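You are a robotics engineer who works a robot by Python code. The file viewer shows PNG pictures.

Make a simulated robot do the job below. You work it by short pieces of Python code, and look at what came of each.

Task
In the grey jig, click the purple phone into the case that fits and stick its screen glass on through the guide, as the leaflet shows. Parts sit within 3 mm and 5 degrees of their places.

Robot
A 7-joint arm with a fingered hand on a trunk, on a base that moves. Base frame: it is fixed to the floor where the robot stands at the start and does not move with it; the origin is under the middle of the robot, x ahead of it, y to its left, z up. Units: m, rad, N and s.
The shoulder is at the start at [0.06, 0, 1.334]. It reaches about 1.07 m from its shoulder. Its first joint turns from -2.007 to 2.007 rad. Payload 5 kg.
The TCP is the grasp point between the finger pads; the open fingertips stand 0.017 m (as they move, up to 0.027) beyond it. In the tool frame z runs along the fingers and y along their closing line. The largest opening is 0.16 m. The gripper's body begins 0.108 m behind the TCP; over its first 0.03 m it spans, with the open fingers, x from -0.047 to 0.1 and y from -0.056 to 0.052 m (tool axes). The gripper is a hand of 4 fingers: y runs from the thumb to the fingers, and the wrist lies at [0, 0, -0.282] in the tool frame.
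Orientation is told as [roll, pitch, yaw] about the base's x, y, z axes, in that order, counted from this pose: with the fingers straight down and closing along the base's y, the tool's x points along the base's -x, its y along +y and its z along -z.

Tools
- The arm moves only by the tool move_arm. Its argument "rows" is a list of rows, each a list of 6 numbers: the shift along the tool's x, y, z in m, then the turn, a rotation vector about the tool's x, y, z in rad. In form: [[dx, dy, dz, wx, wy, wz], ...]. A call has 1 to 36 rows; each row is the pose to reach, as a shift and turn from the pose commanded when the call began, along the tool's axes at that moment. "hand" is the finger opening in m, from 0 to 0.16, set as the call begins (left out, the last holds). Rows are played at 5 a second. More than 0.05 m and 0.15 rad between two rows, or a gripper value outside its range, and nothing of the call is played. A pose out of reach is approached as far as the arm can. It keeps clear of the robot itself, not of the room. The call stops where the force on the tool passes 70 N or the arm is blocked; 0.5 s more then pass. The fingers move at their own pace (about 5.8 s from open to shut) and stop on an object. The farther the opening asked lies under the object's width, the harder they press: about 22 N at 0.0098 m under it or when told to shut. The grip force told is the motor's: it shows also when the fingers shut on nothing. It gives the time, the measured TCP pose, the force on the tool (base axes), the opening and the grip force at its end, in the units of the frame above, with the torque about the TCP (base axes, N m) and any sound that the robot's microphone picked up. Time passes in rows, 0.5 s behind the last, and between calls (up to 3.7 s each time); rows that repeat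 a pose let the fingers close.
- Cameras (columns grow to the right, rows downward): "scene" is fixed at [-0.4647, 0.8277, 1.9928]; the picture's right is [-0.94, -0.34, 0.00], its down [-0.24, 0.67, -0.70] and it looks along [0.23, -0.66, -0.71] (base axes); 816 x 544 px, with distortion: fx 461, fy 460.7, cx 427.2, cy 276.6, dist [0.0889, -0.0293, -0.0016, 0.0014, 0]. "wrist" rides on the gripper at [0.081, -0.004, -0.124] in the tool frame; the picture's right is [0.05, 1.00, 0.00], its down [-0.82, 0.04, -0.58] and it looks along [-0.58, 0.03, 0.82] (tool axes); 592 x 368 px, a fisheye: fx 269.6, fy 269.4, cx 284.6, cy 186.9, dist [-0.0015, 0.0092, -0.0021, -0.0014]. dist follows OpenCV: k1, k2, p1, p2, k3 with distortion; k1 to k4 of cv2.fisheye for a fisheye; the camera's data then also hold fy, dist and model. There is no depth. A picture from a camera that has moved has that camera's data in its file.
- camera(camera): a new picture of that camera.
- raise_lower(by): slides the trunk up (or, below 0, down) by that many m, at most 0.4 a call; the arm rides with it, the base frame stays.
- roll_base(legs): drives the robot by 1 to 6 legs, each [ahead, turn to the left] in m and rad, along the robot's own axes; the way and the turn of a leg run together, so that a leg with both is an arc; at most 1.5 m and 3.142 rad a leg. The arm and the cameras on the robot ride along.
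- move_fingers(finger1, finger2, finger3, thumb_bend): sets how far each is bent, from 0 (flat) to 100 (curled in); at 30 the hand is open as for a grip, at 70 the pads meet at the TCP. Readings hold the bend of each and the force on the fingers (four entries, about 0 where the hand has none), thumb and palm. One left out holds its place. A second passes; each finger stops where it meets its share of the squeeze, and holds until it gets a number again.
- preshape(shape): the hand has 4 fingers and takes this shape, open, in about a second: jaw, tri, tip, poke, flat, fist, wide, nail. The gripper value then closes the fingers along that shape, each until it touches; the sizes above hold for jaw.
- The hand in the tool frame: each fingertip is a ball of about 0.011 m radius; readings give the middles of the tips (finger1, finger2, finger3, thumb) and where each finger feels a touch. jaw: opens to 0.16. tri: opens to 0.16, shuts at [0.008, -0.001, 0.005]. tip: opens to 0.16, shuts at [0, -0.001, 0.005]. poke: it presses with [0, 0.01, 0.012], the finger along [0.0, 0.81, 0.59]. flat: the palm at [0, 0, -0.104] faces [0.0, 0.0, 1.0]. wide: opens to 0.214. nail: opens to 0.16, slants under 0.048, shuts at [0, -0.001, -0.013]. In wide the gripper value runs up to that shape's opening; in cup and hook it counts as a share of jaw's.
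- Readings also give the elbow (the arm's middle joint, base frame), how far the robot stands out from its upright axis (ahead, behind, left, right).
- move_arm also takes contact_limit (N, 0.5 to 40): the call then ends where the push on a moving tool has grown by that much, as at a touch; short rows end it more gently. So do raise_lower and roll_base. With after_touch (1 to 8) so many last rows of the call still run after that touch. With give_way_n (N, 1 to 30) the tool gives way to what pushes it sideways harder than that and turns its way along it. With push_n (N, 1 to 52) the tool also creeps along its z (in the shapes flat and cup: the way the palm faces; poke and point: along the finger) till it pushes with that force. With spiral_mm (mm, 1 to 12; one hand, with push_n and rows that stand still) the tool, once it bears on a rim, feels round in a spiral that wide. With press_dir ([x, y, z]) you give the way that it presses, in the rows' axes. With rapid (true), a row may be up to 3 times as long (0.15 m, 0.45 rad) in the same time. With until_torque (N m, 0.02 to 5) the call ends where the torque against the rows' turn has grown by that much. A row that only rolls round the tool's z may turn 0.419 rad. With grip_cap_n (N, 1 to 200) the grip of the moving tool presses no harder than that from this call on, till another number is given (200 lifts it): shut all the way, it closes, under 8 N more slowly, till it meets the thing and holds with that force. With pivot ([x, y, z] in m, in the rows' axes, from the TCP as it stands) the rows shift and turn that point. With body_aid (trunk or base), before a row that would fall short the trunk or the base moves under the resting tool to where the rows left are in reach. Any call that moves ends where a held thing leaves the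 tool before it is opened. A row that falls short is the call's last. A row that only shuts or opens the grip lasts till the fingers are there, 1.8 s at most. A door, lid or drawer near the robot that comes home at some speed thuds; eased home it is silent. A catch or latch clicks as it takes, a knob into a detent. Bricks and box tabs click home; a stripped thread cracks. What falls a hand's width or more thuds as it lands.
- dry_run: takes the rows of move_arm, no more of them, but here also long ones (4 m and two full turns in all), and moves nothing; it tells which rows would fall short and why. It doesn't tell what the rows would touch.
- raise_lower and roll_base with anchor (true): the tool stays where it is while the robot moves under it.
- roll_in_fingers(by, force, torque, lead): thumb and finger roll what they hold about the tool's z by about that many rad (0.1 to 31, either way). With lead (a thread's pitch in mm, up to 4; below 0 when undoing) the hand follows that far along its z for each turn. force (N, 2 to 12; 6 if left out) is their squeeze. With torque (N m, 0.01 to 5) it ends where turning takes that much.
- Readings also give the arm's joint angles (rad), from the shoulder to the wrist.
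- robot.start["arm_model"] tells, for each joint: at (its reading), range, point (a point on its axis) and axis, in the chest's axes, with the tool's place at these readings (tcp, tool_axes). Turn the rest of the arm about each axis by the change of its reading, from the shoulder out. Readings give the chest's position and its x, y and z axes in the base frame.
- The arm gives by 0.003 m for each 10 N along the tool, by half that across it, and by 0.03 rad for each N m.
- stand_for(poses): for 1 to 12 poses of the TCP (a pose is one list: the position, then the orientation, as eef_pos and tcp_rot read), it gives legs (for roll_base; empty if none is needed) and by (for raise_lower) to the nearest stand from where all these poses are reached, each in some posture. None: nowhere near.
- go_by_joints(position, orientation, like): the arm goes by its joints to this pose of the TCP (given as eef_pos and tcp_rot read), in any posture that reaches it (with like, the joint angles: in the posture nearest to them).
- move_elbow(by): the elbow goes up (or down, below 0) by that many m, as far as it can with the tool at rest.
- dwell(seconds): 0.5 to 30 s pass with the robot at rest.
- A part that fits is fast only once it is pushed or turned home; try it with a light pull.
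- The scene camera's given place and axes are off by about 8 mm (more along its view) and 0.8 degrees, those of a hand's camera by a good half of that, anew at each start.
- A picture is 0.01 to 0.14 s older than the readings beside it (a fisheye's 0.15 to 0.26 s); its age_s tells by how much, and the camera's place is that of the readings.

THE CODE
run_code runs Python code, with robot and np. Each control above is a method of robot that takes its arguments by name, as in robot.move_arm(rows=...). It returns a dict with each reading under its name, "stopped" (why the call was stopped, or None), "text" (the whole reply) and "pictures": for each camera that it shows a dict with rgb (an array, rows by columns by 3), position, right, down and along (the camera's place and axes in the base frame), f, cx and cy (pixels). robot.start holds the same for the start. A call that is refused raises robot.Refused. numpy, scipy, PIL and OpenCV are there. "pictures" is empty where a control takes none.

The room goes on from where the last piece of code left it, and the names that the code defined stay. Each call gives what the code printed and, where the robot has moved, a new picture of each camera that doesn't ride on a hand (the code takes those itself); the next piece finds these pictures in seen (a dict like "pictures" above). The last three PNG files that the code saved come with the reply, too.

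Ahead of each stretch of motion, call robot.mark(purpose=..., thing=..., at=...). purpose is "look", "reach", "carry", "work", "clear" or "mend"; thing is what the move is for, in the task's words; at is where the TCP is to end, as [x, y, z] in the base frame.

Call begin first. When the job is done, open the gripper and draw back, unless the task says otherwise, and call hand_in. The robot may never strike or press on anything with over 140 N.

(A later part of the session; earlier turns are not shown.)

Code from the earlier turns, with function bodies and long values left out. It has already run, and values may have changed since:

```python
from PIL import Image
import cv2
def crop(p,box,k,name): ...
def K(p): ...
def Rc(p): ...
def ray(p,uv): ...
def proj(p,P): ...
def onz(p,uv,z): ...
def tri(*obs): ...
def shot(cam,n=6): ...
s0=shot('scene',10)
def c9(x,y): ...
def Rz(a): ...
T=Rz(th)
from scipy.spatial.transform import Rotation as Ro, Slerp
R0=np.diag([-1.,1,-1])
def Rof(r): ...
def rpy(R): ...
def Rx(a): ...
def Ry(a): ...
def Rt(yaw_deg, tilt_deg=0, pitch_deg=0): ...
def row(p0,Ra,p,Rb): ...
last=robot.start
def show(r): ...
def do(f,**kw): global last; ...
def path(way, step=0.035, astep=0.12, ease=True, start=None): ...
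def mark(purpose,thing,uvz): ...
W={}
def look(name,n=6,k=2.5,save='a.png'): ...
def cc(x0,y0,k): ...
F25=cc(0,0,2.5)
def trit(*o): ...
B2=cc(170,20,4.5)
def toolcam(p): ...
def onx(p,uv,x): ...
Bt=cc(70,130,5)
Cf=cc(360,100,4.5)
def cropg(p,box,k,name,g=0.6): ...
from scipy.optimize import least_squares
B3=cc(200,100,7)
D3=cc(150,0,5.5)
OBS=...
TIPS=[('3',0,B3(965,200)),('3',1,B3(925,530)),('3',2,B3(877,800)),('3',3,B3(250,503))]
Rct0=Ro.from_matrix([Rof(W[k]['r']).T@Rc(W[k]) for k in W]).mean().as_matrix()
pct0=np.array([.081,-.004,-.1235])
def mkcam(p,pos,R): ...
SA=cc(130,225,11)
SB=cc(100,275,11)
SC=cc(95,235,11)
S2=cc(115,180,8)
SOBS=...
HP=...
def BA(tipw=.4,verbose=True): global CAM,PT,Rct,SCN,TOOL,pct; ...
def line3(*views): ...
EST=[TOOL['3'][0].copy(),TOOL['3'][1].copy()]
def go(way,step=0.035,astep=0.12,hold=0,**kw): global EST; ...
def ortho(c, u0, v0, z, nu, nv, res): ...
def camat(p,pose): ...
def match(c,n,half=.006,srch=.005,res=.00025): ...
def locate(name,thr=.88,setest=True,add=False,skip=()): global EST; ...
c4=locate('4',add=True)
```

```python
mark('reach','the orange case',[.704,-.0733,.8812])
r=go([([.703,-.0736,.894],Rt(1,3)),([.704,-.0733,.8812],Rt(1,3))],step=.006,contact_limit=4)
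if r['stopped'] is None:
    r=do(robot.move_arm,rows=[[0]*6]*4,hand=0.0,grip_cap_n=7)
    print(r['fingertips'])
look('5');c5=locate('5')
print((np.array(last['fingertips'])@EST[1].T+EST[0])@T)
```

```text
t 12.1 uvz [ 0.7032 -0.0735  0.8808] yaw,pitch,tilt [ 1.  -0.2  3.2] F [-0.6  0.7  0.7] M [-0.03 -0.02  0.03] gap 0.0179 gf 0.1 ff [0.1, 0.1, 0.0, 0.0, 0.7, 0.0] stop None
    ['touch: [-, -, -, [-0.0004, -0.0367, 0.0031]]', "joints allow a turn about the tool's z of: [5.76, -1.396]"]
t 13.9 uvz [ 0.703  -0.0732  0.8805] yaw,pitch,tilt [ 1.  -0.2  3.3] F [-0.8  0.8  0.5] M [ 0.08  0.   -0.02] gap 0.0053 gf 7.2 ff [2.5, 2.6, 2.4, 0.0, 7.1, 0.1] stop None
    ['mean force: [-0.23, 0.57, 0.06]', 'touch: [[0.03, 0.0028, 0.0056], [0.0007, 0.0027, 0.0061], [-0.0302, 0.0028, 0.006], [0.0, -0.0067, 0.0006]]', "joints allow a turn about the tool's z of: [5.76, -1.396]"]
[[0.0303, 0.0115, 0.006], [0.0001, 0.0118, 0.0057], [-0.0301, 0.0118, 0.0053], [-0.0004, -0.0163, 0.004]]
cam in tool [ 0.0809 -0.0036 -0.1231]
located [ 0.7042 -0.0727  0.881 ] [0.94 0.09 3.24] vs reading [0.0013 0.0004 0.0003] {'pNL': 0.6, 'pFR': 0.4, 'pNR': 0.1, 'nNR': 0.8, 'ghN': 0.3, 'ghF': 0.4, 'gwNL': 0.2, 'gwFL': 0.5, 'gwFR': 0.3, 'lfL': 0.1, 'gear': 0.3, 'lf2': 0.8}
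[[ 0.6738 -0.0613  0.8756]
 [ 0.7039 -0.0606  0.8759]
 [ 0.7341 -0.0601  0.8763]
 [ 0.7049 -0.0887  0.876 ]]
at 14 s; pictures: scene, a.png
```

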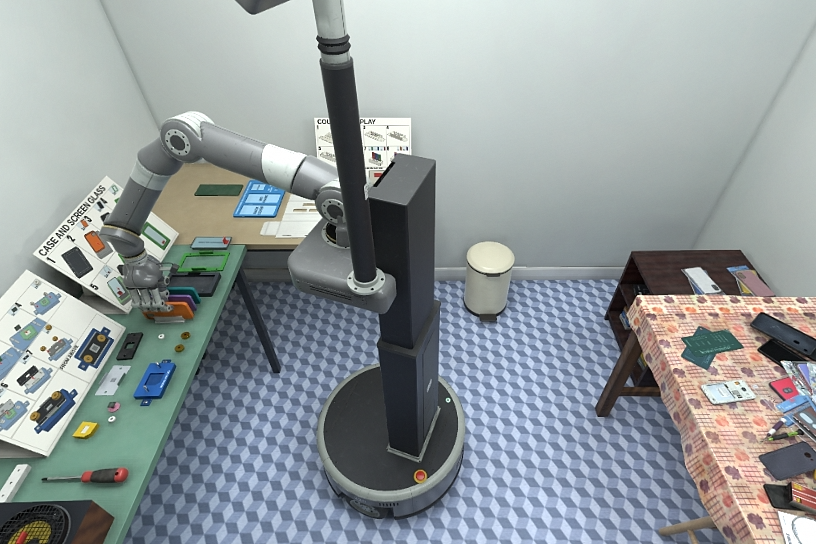

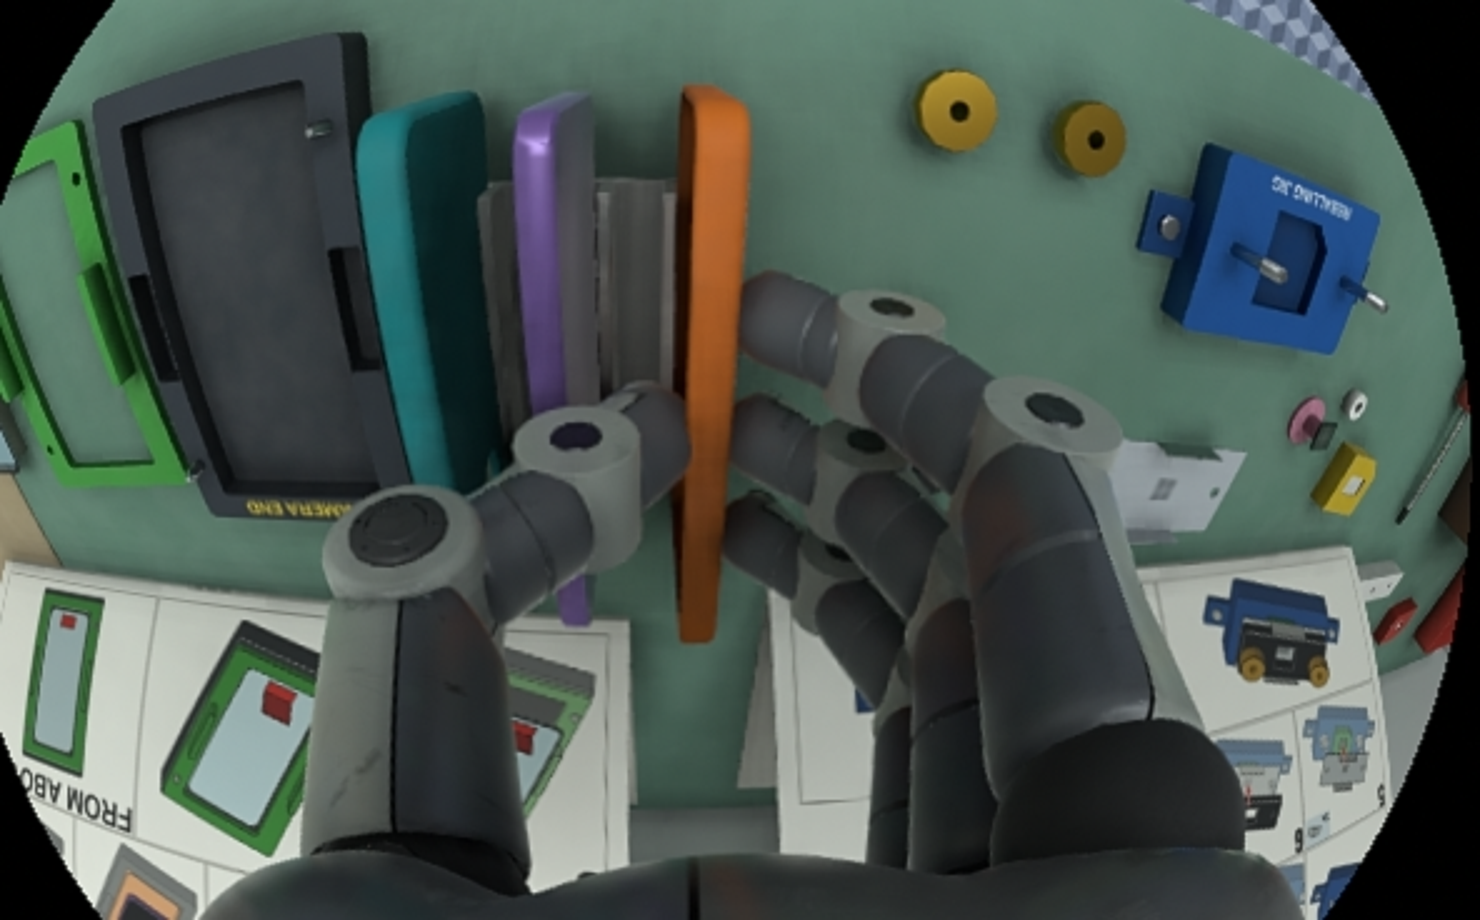

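```python
mark('carry','the orange case',[.703,-.076,.968])
go([([.704,-.0727,.915],Rt(1,3)),([.703,-.076,.968],Rt(1,1))],step=.012)
print(last['fingertips'])
w6=look('6');c6=locate('6',add=True)
s6=shot('scene',8);cropg(s6,(110,245,230,335),10,'b.png',.8)
cropg(w6,(200,20,360,270),5,'c.png',.8)
```

```text
t 16.1 uvz [ 0.7006 -0.0769  0.968 ] yaw,pitch,tilt [ 1.2 -0.3  0.9] F [ 0.   0.1 -0.3] M [0.02 0.02 0.01] gap 0.0043 gf 6.7 ff [1.3, 1.0, 1.4, 0.0, 3.8, 0.0] stop None
    ['touch: [[0.0296, 0.0023, 0.0022], [0.0007, 0.0023, 0.0018], [-0.03, 0.0014, 0.0015], [0.0, -0.0052, 0.0014]]', "joints allow a turn about the tool's z of: [5.934, -1.396]"]
[[0.0311, 0.0095, 0.0062], [0.0008, 0.0096, 0.0054], [-0.0302, 0.0095, 0.0058], [0.0, -0.0133, 0.0026]]
cam in tool [ 0.0795 -0.0048 -0.1226]
located [ 0.7018 -0.0765  0.9679] [ 1.21 -0.27  0.96] vs reading [0.0005 0.0008 0.0001] {'pNL': 0.4, 'pFL': 0.2, 'pFR': 0.5, 'pNR': 0.0, 'nFR': 0.2, 'nNR': 0.4, 'ghN': 0.2, 'ghF': 0.1, 'gwNL': 0.3, 'gwFL': 0.5, 'gwFR': 0.1, 'gwNR': 0.4, 'lfR': 0.2, 'gear': 0.2}
at 16 s; pictures: scene, a.png, b.png, c.png
```

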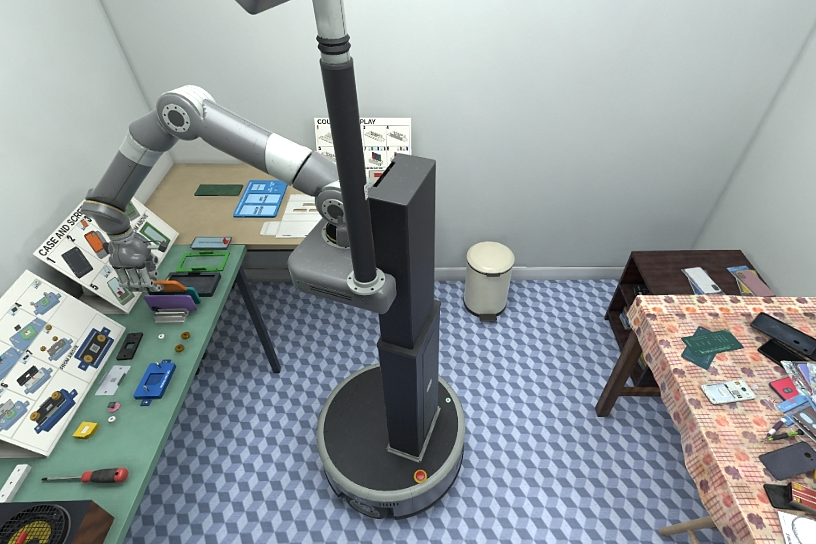

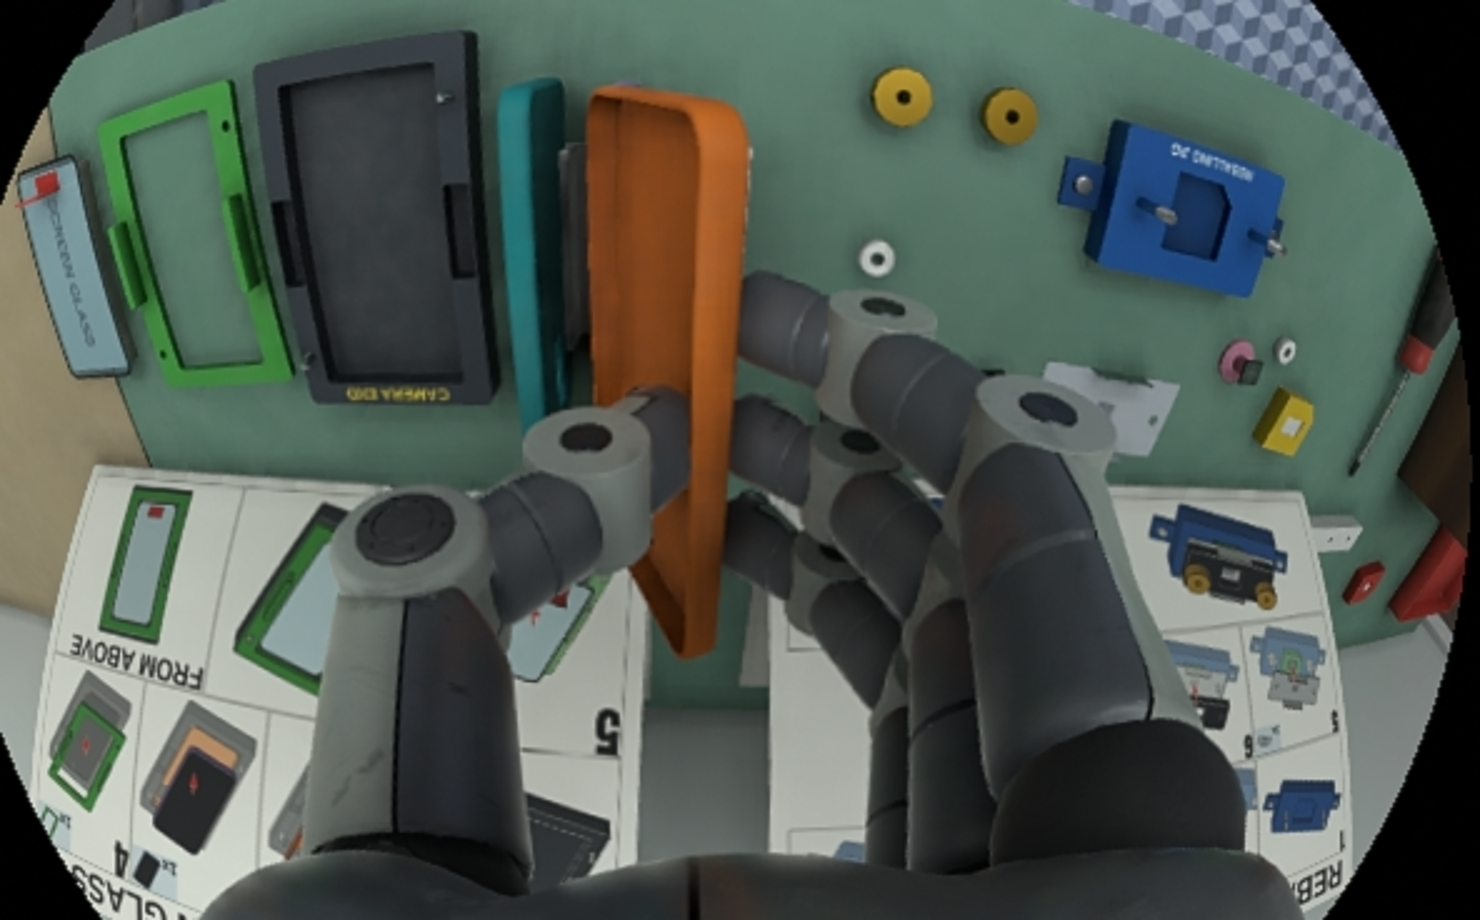

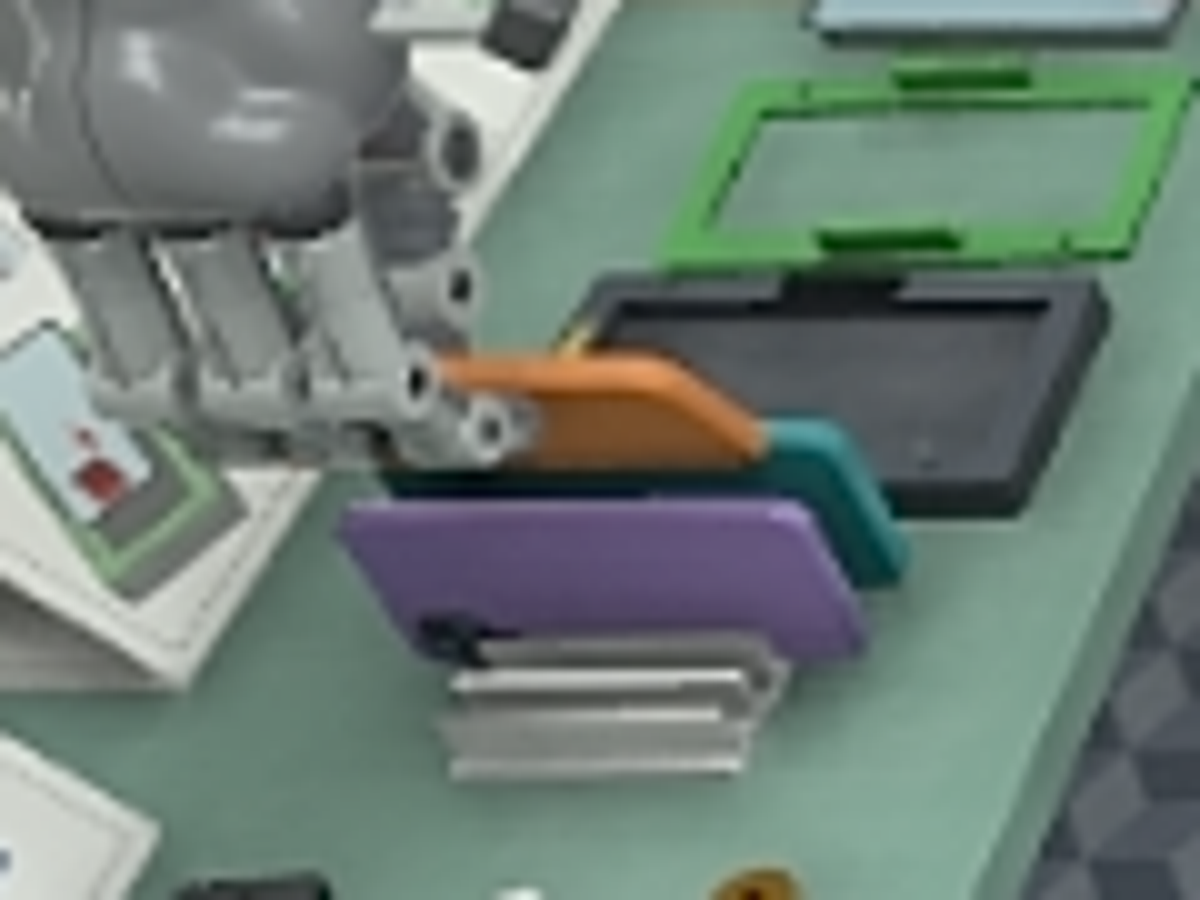

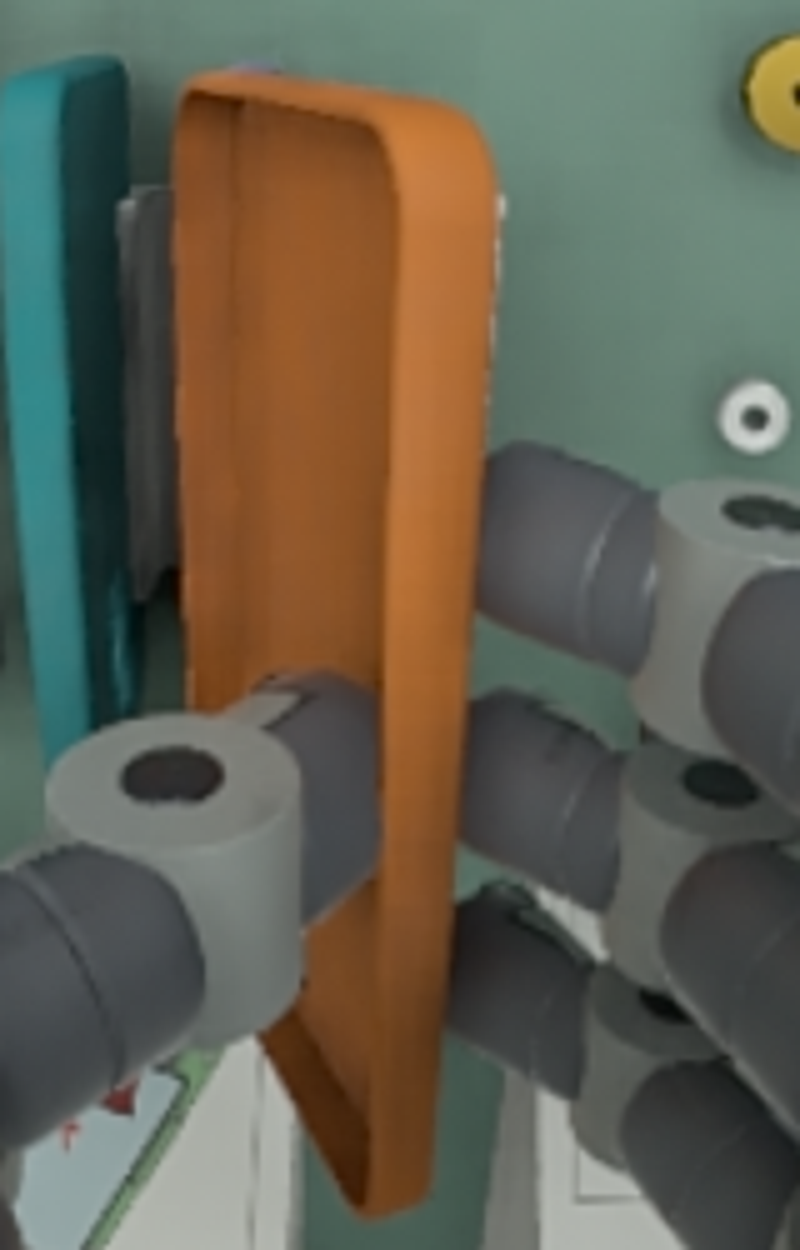

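```python
from scipy.ndimage import map_coordinates, gaussian_filter1d
def seg(a,b,n): 
    a=np.array(a,float);b=np.array(b,float); t=np.linspace(0,1,n)[:,None]; d=(b-a)/np.linalg.norm(b-a)
    return np.c_[a+(b-a)*t,np.tile(d,(n,1))]
def place(S,pos,R): return np.c_[(S[:,:3]@R.T+pos)@T.T,S[:,3:]@R.T@T.T]
def findedges(c,S,rng=2.5,img=None,minmag=2.0):
    uv=proj(c,S[:,:3]); t=proj(c,S[:,:3]+S[:,3:]*1e-4)-uv; t/=np.linalg.norm(t,axis=1)[:,None]; n=np.c_[-t[:,1],t[:,0]]
    s_=np.arange(-rng-1,rng+1.01,.125); im=c['f32'] if img is None else img
    prof=0
    for o in(-1,0,1):
        q=uv[:,None]+n[:,None]*s_[None,:,None]+t[:,None]*o
        prof=prof+np.stack([map_coordinates(im[...,k],[q[...,1],q[...,0]],order=1,mode='nearest') for k in range(im.shape[2])],-1)/3
    g=np.linalg.norm(gaussian_filter1d(prof,4,axis=1,order=1),axis=2)*8
    gi=g[:,8:-8]; j=gi.argmax(1); ok=(j>0)&(j<gi.shape[1]-1)&(gi.max(1)>minmag)&(uv[:,0]>3)&(uv[:,0]<588)&(uv[:,1]>3)&(uv[:,1]<364)
    return uv+n*s_[8+j][:,None],n,ok
def efit(model,x0,sig,rngs=(3,2,1.5),extra=None,draw=None):
    # model(x) -> list of (cam, samples)
    x0=np.array(x0,float);sig=np.array(sig,float);x=x0.copy()
    for rg in rngs:
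        E=[findedges(c,S,rg) for c,S in model(x)]
        def f(x):
            r=[(x-x0)/sig]+[(((proj(c,S[:,:3])-e)*n).sum(1)/.5)[ok] for (c,S),(e,n,ok) in zip(model(x),E)]
            if extra: r.append(extra(x))
            return np.concatenate(r)
        s_=least_squares(f,x,loss='cauchy',f_scale=1.,x_scale=sig);x=s_.x
    res=s_.fun[len(x):]*.5
    print('fit',x.round(4),'n',len(res),'med',np.median(abs(res)).round(2),'inl',(abs(res)<.6).mean().round(2))
    return x
def overlay(c,Ss,box,k,name,g=.7):
    a=(255*(c['f32']/255)**g).astype(np.uint8); im=np.array(Image.fromarray(a).crop(box).resize((int((box[2]-box[0])*k),int((box[3]-box[1])*k)),Image.BICUBIC))
    for S,col in zip(Ss,[(255,0,0),(0,255,255),(255,255,0),(255,0,255),(0,0,255)]):
        for u,v in proj(c,S[:,:3]): cv2.circle(im,(int(round((u+.5-box[0])*k-.5)),int(round((v+.5-box[1])*k-.5))),2,col,-1)
    Image.fromarray(im).save(name)
def rect(L,Wd,z,m=.003,gap=0,n=12):
    a,b=L/2,Wd/2; o=[seg([-a,-b+m,z],[-a,b-m,z],n),seg([a,-b+m,z],[a,b-m,z],n)]
    for s_ in(-1,1): o+=[seg([-a+m,s_*b,z],[-gap-.002,s_*b,z],n*3//4),seg([gap+.002,s_*b,z],[a-m,s_*b,z],n*3//4)]
    return np.vstack(o)
def jigS(x): return place(np.vstack([rect(x[4],x[5],0,gap=.024),rect(x[6],x[7],0,.006,gap=.024)]),x[:3],Rz(x[3]))
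JG=efit(lambda x:[(CAM[v],jigS(x)) for v in '1236'],[.6966,-.2298,.82,.0175,.1512,.077,.174,.102],[.002,.002,.0002,.01,.002,.002,.003,.003])
for v in '1236': efit(lambda x:[(CAM[v],jigS(x))],JG,[.002,.002,.00001,.01,.002,.002,.003,.003],rngs=(1.5,))
overlay(CAM['6'],[jigS(JG)],(90,0,210,170),7,'a.png')
def rrect(L,Wd,r,z,n=6,m=14):
    a,b=L/2-r,Wd/2-r;o=[]
    for k,(sx,sy) in enumerate([(1,1),(-1,1),(-1,-1),(1,-1)]):
        t=np.linspace(0,np.pi/2,n)+k*np.pi/2
        o.append(np.c_[sx*a+r*np.cos(t),sy*b+r*np.sin(t),np.full(n,z),-np.sin(t),np.cos(t),np.zeros(n)])
    return np.vstack(o+[rect(L,Wd,z,r+.002,n=m)])
# case frame: origin at the middle of its upper back edge; z towards the open side
def caseS(x,L=.150,Wd=.075,t=.0104):
    R=Rz(x[5])@Ry(x[4])@Rx(x[3]); o=[]
    for z in (t,.001):
        S=rrect(L,Wd,.010,z);S[:,1]-=Wd/2;o.append(place(S,x[:3],R))
    return o
overlay(c6,caseS(np.array([.7015,-.0705,.970,np.radians(62),0,.021])),(200,20,360,270),5,'b.png')
```

```text
fit [ 0.6965 -0.2298  0.8203  0.0169  0.1513  0.0773  0.1758  0.1039] n 434 med 0.13 inl 0.98
fit [ 0.6965 -0.2298  0.8203  0.017   0.1511  0.0773  0.1755  0.1036] n 115 med 0.12 inl 0.99
fit [ 0.6964 -0.2297  0.8203  0.0176  0.1513  0.0774  0.1759  0.104 ] n 113 med 0.18 inl 1.0
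fit [ 0.6967 -0.2298  0.8203  0.016   0.1517  0.0773  0.1762  0.104 ] n 102 med 0.1 inl 0.97
fit [ 0.6966 -0.2297  0.8203  0.0163  0.1515  0.0773  0.176   0.104 ] n 105 med 0.11 inl 0.99
at 16 s; pictures: a.png, b.png
```

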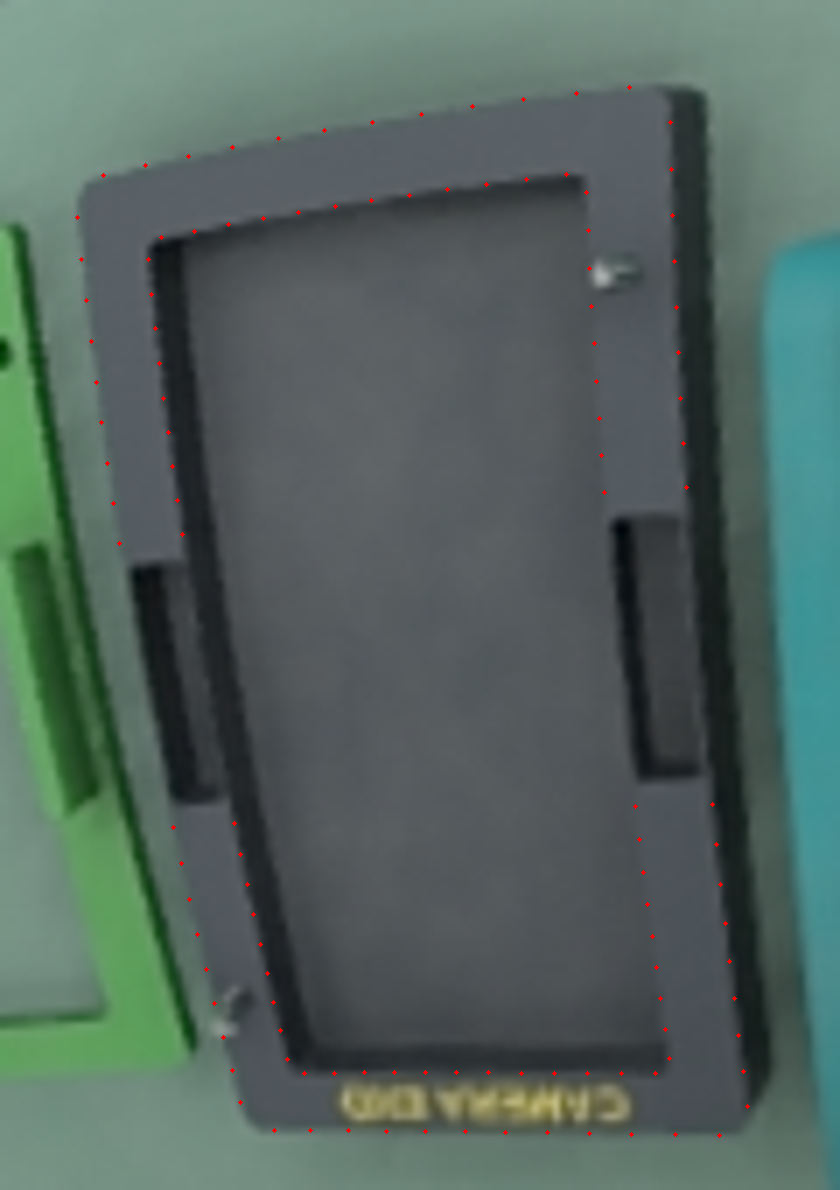

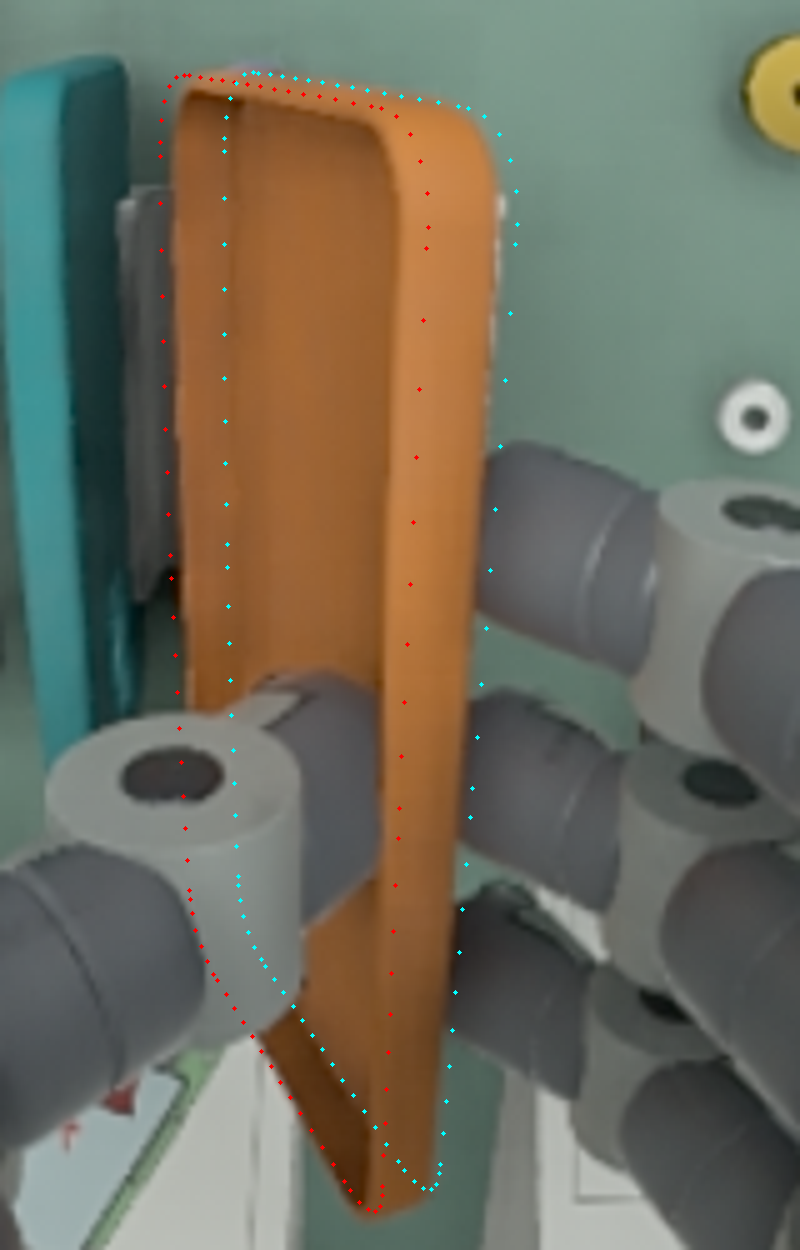

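```python
def caseV(x,L=.150,Wd=.076,t=.0104):
    R=Rz(x[5])@Ry(x[4])@Rx(x[3]); a=L/2
    S=np.vstack([seg([-a,-.012,.0015],[-a,-Wd+.016,.0015],12),seg([-a+.012,-Wd,t],[.015,-Wd,t],14),seg([-a+.012,0,.0005],[a-.012,0,.0005],20),
       seg([a,-.012,t],[a,-.045,t],10),seg([-a+.012,-.002,t],[a-.012,-.002,t],20),seg([-a+.002,-.012,t],[-a+.002,-Wd+.012,t],12),seg([a-.01+.0064,-.01+.0077,.003],[a-.01+.0064,-.01+.0077,.008],4)])
    return place(S,x[:3],R)
cx=efit(lambda x:[(c6,caseV(x,x[6]))],[.7025,-.0725,.970,np.radians(65),0,.021,.150],[.003,.003,.003,.05,.02,.02,.0005],rngs=(5,3,2,1.5))
print(np.degrees(cx[3:6]))
overlay(c6,[caseV(cx,cx[6])],(200,20,360,270),5,'b.png')
fz=efit(lambda x:[(CAM[v],place(seg([-.07,-JG[5]/2,-x[0]],[.07,-JG[5]/2,-x[0]],25),JG[:3],Rz(JG[3]))) for v in '3456'],[.009],[.003])
fz=efit(lambda x:[(CAM[v],place(seg([-.08,JG[7]/2,-x[0]],[-.07 if v!='6' else .07,JG[7]/2,-x[0]],15),JG[:3],Rz(JG[3]))) for v in '3456'],[.016],[.003])
print(onx(mkcam(w6,pct,Rct),[F25(883,306),F25(1048,407)],.042),onx(mkcam(w6,pct,Rct),[F25(586,436),F25(405,526)],.0138))
print(robot.start['arm_model']['at'],last['joint angles'])
```

```text
fit [ 0.7086 -0.0714  0.961   1.1102 -0.0049  0.0259  0.1636] n 91 med 0.23 inl 0.89
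[63.6112 -0.2826  1.4844]
fit [0.0103] n 100 med 0.12 inl 1.0
fit [0.0181] n 60 med 0.13 inl 1.0
[[ 0.042   0.0297 -0.0138]
 [ 0.042   0.0485 -0.0486]] [[ 0.0138 -0.0256 -0.0194]
 [ 0.0138 -0.0528 -0.049 ]]
[0.97651, 0.57927, 0.20665, 2.05198, -0.38153, 0.61575, -2.33769] [-0.094, 1.018, 0.232, 1.382, -0.497, 0.895, -1.761]
at 16 s; pictures: b.png
```

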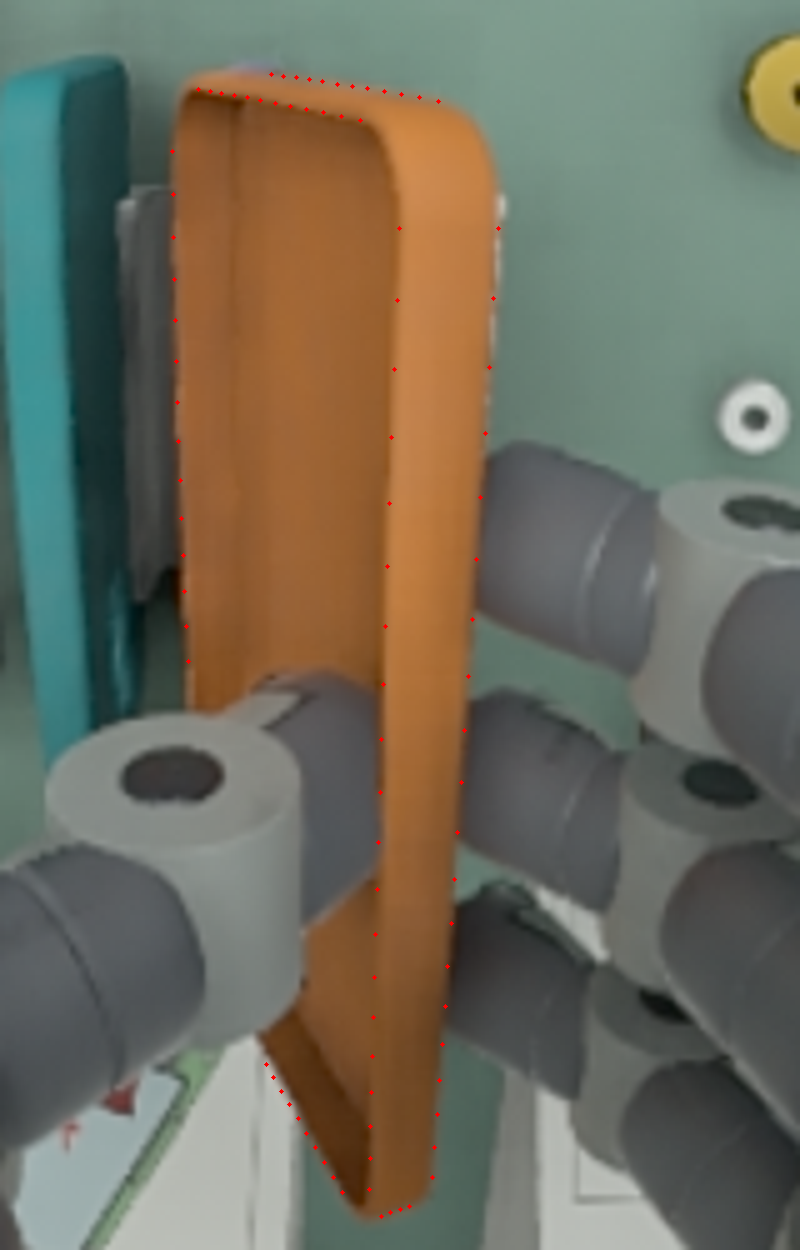

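```python
def efit(model,x0,sig,rngs=(3,2,1.5),extra=None):
    x0=np.array(x0,float);sig=np.array(sig,float);x=x0.copy()
    for rg in rngs:
        E=[findedges(c,S,rg) for c,S in model(x)]
        raw=lambda x:np.concatenate([(((proj(c,S[:,:3])-e)*n).sum(1))[ok] for (c,S),(e,n,ok) in zip(model(x),E)])
        def f(x):
            e=raw(x)/.5; k=max(1,rg/2); r=[(x-x0)/sig,np.sign(e)*k*np.sqrt(np.log1p((e/k)**2))]
            if extra: r.append(extra(x))
            return np.concatenate(r)
        x=least_squares(f,x,x_scale=sig).x
    res=raw(x)
    print('fit',x.round(4),'n',len(res),'med',np.median(abs(res)).round(2),'inl',(abs(res)<.6).mean().round(2))
    return x
def caseV(x,t=.0104,wl=.002,L=.150,Wd=.076):
    R=Rz(x[5])@Ry(x[4])@Rx(x[3]); a=L/2
    S=np.vstack([seg([-a,-.012,.0015],[-a,-Wd+.016,.0015],12),seg([-a+.012,-Wd,t],[.015,-Wd,t],14),seg([-a+.012,0,.0005],[a-.012,0,.0005],20),
       seg([a,-.012,t],[a,-.04,t],10),seg([-a+.012,-wl,t],[a-.012,-wl,t],20),seg([-a+wl,-.012,t],[-a+wl,-Wd+.012,t],12),seg([a-.01+.0064,-.01+.0077,.003],[a-.01+.0064,-.01+.0077,.008],4)])
    return place(S,x[:3],R)
cx=efit(lambda x:[(c6,caseV(x,x[6],x[7]))],[.7025,-.0725,.970,np.radians(65),0,.021,.0104,.002],[.003,.003,.003,.05,.02,.02,.001,.0005],rngs=(5,3,2,1.5))
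print(np.degrees(cx[3:6]))
overlay(c6,[caseV(cx,cx[6],cx[7])],(200,20,360,270),5,'b.png')
def objpose(x): return T@x[:3],T@Rz(x[5])@Ry(x[4])@Rx(x[3])
def inhand(x,tool): p,R=objpose(x); return tool[1].T@(p-tool[0]),tool[1].T@R
def objx(ih,tool):
    p=(tool[0]+tool[1]@ih[0])@T; return np.r_[p,Ro.from_matrix(T.T@tool[1]@ih[1]).as_euler('xyz')]
def toolfor(x,ih):
    p,R=objpose(np.array(x)); Rt_=R@ih[1].T; return (p-Rt_@ih[0])@T,Rt_
IH=inhand(cx,TOOL['6']);print(IH)
```

```text
fit [ 0.7008 -0.0725  0.9726  1.1344 -0.0114  0.025   0.0094  0.0019] n 91 med 0.15 inl 0.9
[64.9983 -0.653   1.4331]
(array([ 0.0009,  0.0041, -0.0046]), array([[-1.    ,  0.0074, -0.0009],
       [ 0.004 ,  0.4377, -0.8991],
       [-0.0062, -0.8991, -0.4377]]))
at 16 s; pictures: b.png
```

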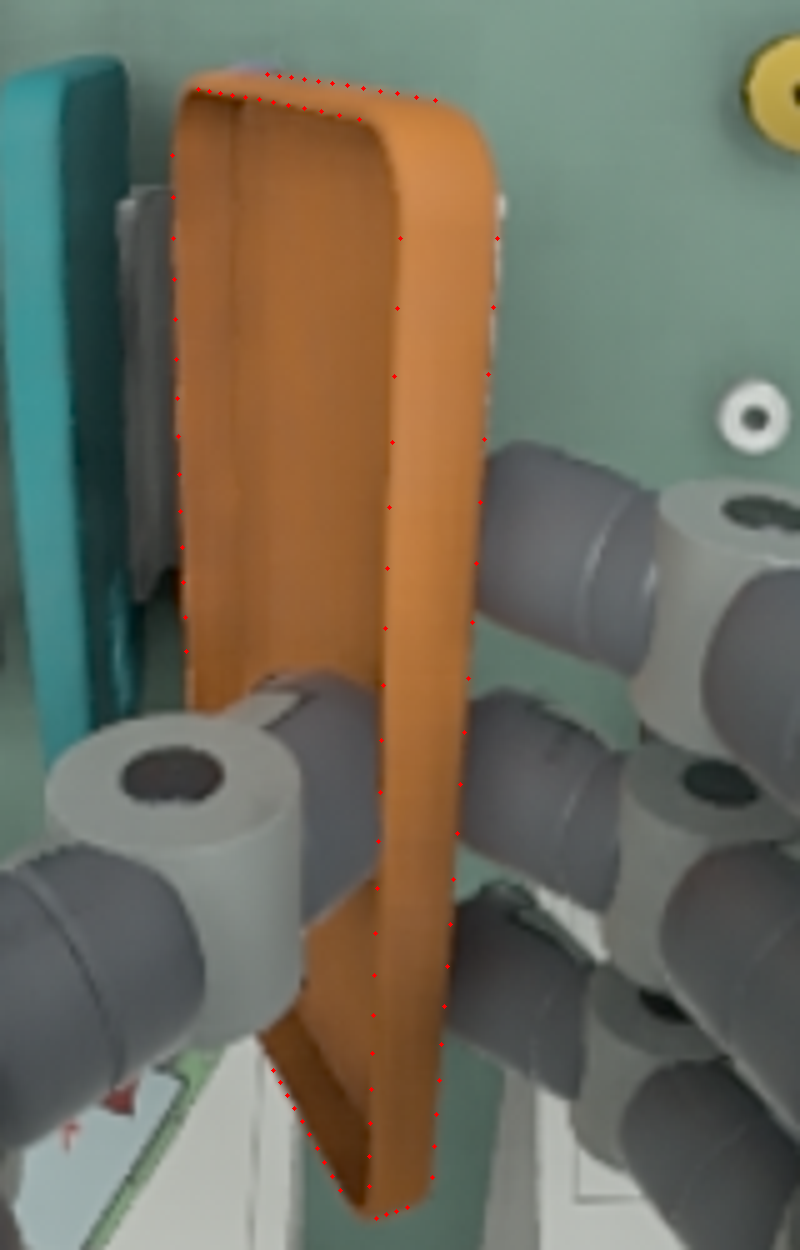

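```python
def smooth(way,n=3):
    # round the corners of a waypoint list (Chaikin), keeping the end
    P=[(EST[0]@T,EST[1])]+[(np.array(a,float),b) for a,b in way]
    def mix(a,b,t): return (a[0]*(1-t)+b[0]*t,Slerp([0,1],Ro.from_matrix([a[1],b[1]]))(t).as_matrix())
    for k in range(n):
        Q=[P[0]]
        for a,b in zip(P[:-1],P[1:]): Q+=[mix(a,b,.25),mix(a,b,.75)]
        P=Q+[P[-1]]
    return P[1:]
tgt=toolfor([.6962,-.2134+.003,.8699+.014,np.radians(52),0,JG[3]],IH);print(tgt[0])
mark('carry','the orange case',tgt[0]-[0,.003,.014])
go(smooth([([.699,-.15,.968],Rt(1,-6)),([.697,-.21,.925],tgt[1]),tgt]),step=.016)
w7=look('7');c7=locate('7')
print(objx(IH,TOOL['7']))
cx=efit(lambda x:[(c7,caseV(x,.0094,.0019))],objx(IH,TOOL['7']),[.002,.002,.002,.05,.02,.02],rngs=(4,2,1.5))
print(inhand(cx,TOOL['7']))
j=efit(lambda x:[(c7,jigS(np.r_[x,JG[4:]]))],JG[:4],[.002,.002,.002,.01])
overlay(c7,[caseV(cx,.0094,.0019),jigS(JG)],(170,0,390,280),4.5,'b.png')
```

```text
[ 0.6972 -0.2153  0.8802]
t 19.1 uvz [ 0.6963 -0.2174  0.8799] yaw,pitch,tilt [  0.9   0.3 -12.1] F [-0.3  0.2  0.2] M [ 0.01 -0.01  0.04] gap 0.0031 gf 6.9 ff [2.0, 0.8, 1.7, 0.0, 4.8, 0.0] stop None
    ['touch: [[0.0302, 0.0003, 0.0012], [-0.0003, 0.0008, 0.0018], [-0.0315, 0.0017, 0.003], [0.0, -0.0049, 0.0012]]', "joints allow a turn about the tool's z of: [5.76, -1.396]"]
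cam in tool [ 0.0812 -0.0026 -0.1234]
located [ 0.6973 -0.2157  0.8825] [  0.71   0.45 -12.1 ] vs reading [0.0011 0.0011 0.0024] {'pNL': 0.7, 'nFR': 0.3, 'nNR': 0.5, 'ghN': 0.4, 'ghF': 0.1, 'gwNL': 0.6, 'gwFL': 0.8, 'gwFR': 0.2, 'gwNR': 0.3, 'lfR': 0.1, 'gear': 0.3, 'wgear': 0.1}
[ 0.6963 -0.2108  0.8861  0.9067  0.0051  0.0156]
fit [ 0.6962 -0.2111  0.8861  0.9048  0.0268  0.024 ] n 92 med 0.25 inl 0.91
(array([ 0.001 ,  0.0037, -0.0045]), array([[-0.9998, -0.0045, -0.0209],
       [ 0.0168,  0.4396, -0.898 ],
       [ 0.0132, -0.8982, -0.4395]]))
fit [ 0.6964 -0.2294  0.8201  0.0201] n 69 med 0.18 inl 0.84
at 19 s; pictures: scene, a.png, b.png
```

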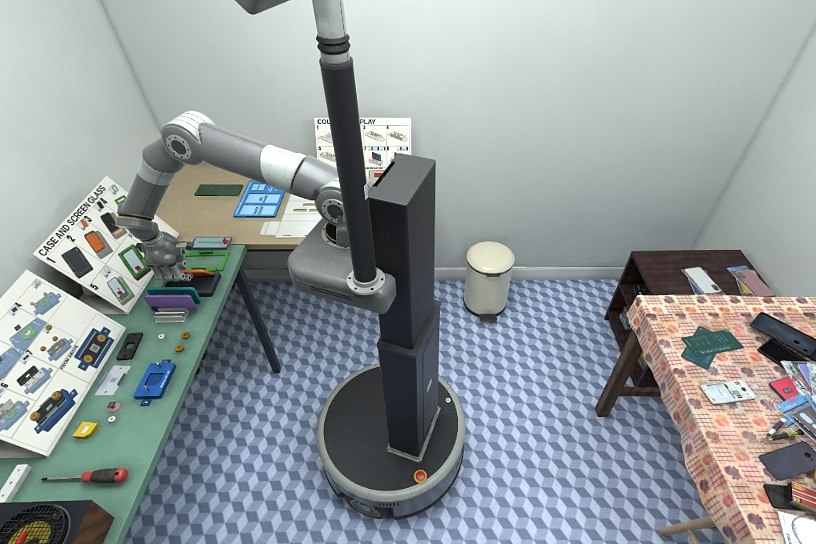

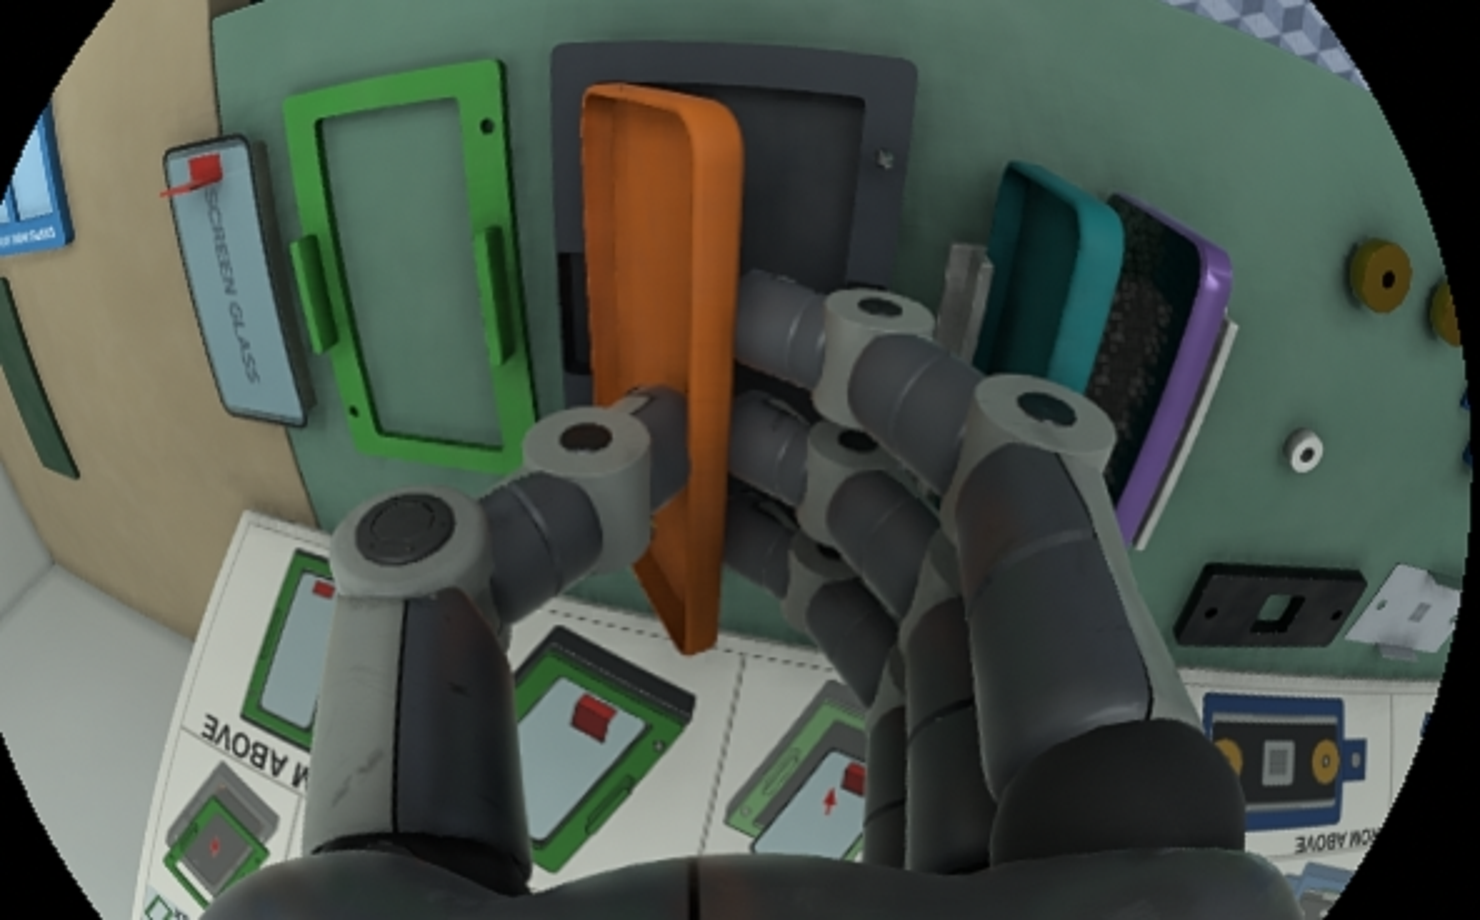

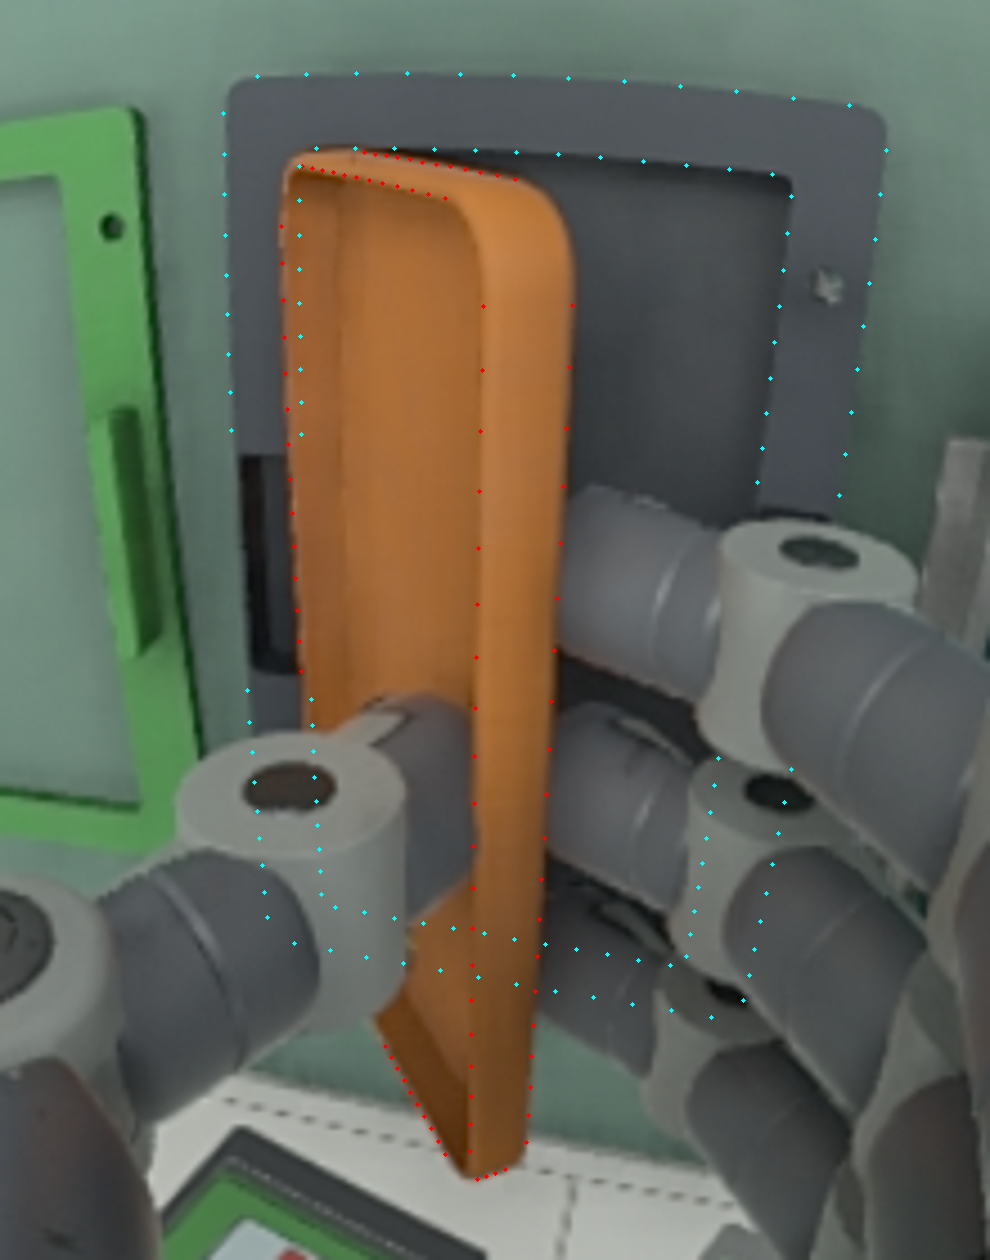

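```python
IH=inhand(cx,TOOL['7'])
tgt=toolfor([.6965,-.2134+.0008,.8695,np.radians(52),0,.019],IH);print(tgt[0])
go([tgt],step=.004,contact_limit=2.5)
w8=look('8');c8=locate('8')
print(objx(IH,TOOL['8']))
cx=efit(lambda x:[(c8,caseV(x,.0094,.0019))],objx(IH,TOOL['8']),[.002,.002,.002,.05,.02,.02],rngs=(4,2,1.5))
j=efit(lambda x:[(c8,jigS(np.r_[x,JG[4:]]))],JG[:4],[.002,.002,.002,.01])
overlay(c8,[caseV(cx,.0094,.0019),jigS(JG)],(170,0,390,280),4.5,'b.png')
def tips(): return (np.array(last['fingertips'])@EST[1].T+EST[0])@T
print(tips())
```

```text
[ 0.6976 -0.2172  0.8659]
t 20.9 uvz [ 0.6987 -0.2179  0.8671] yaw,pitch,tilt [  0.5  -1.  -12.1] F [-1.  -0.3 -0.4] M [ 0.    0.01 -0.05] gap 0.0031 gf 6.7 ff [2.2, 0.9, 1.6, 0.0, 5.3, 0.0] stop stopped in row 6: the force on the tool changed by as much as was asked; the commanded pose now lies on the row's line, as far along as the tool got
    ['touch: [[0.0295, 0.0016, 0.0012], [0.0004, 0.0011, 0.001], [-0.0299, 0.0013, 0.0015], [0.0001, -0.0032, 0.004]]', "joints allow a turn about the tool's z of: [5.76, -1.571]", "stopped in row 6: the force on the tool changed by as much as was asked; the commanded pose now lies on the row's line, as far along as the tool got"]
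cam in tool [ 0.0821 -0.003  -0.1239]
located [ 0.6988 -0.2173  0.8677] [  0.31  -1.04 -12.15] vs reading [0.0006 0.0001 0.0001] {'pNL': 0.7, 'nFR': 0.3, 'nNR': 0.6, 'ghN': 0.4, 'ghF': 0.3, 'gwNL': 0.6, 'gwFL': 1.0, 'gwFR': 0.1, 'gwNR': 0.3, 'lfR': 0.1, 'gear': 0.3, 'wgear': 0.2}
[ 0.6977 -0.2127  0.8713  0.9033 -0.0002  0.0228]
fit [ 0.6977 -0.2122  0.8719  0.8901 -0.014   0.0125] n 91 med 0.22 inl 0.96
fit [ 0.6964 -0.2295  0.82    0.0178] n 74 med 0.12 inl 0.84
[[ 0.6689 -0.2089  0.8604]
 [ 0.6981 -0.209   0.8604]
 [ 0.7289 -0.2104  0.8594]
 [ 0.6989 -0.2308  0.868 ]]
at 21 s; pictures: scene, a.png, b.png
```

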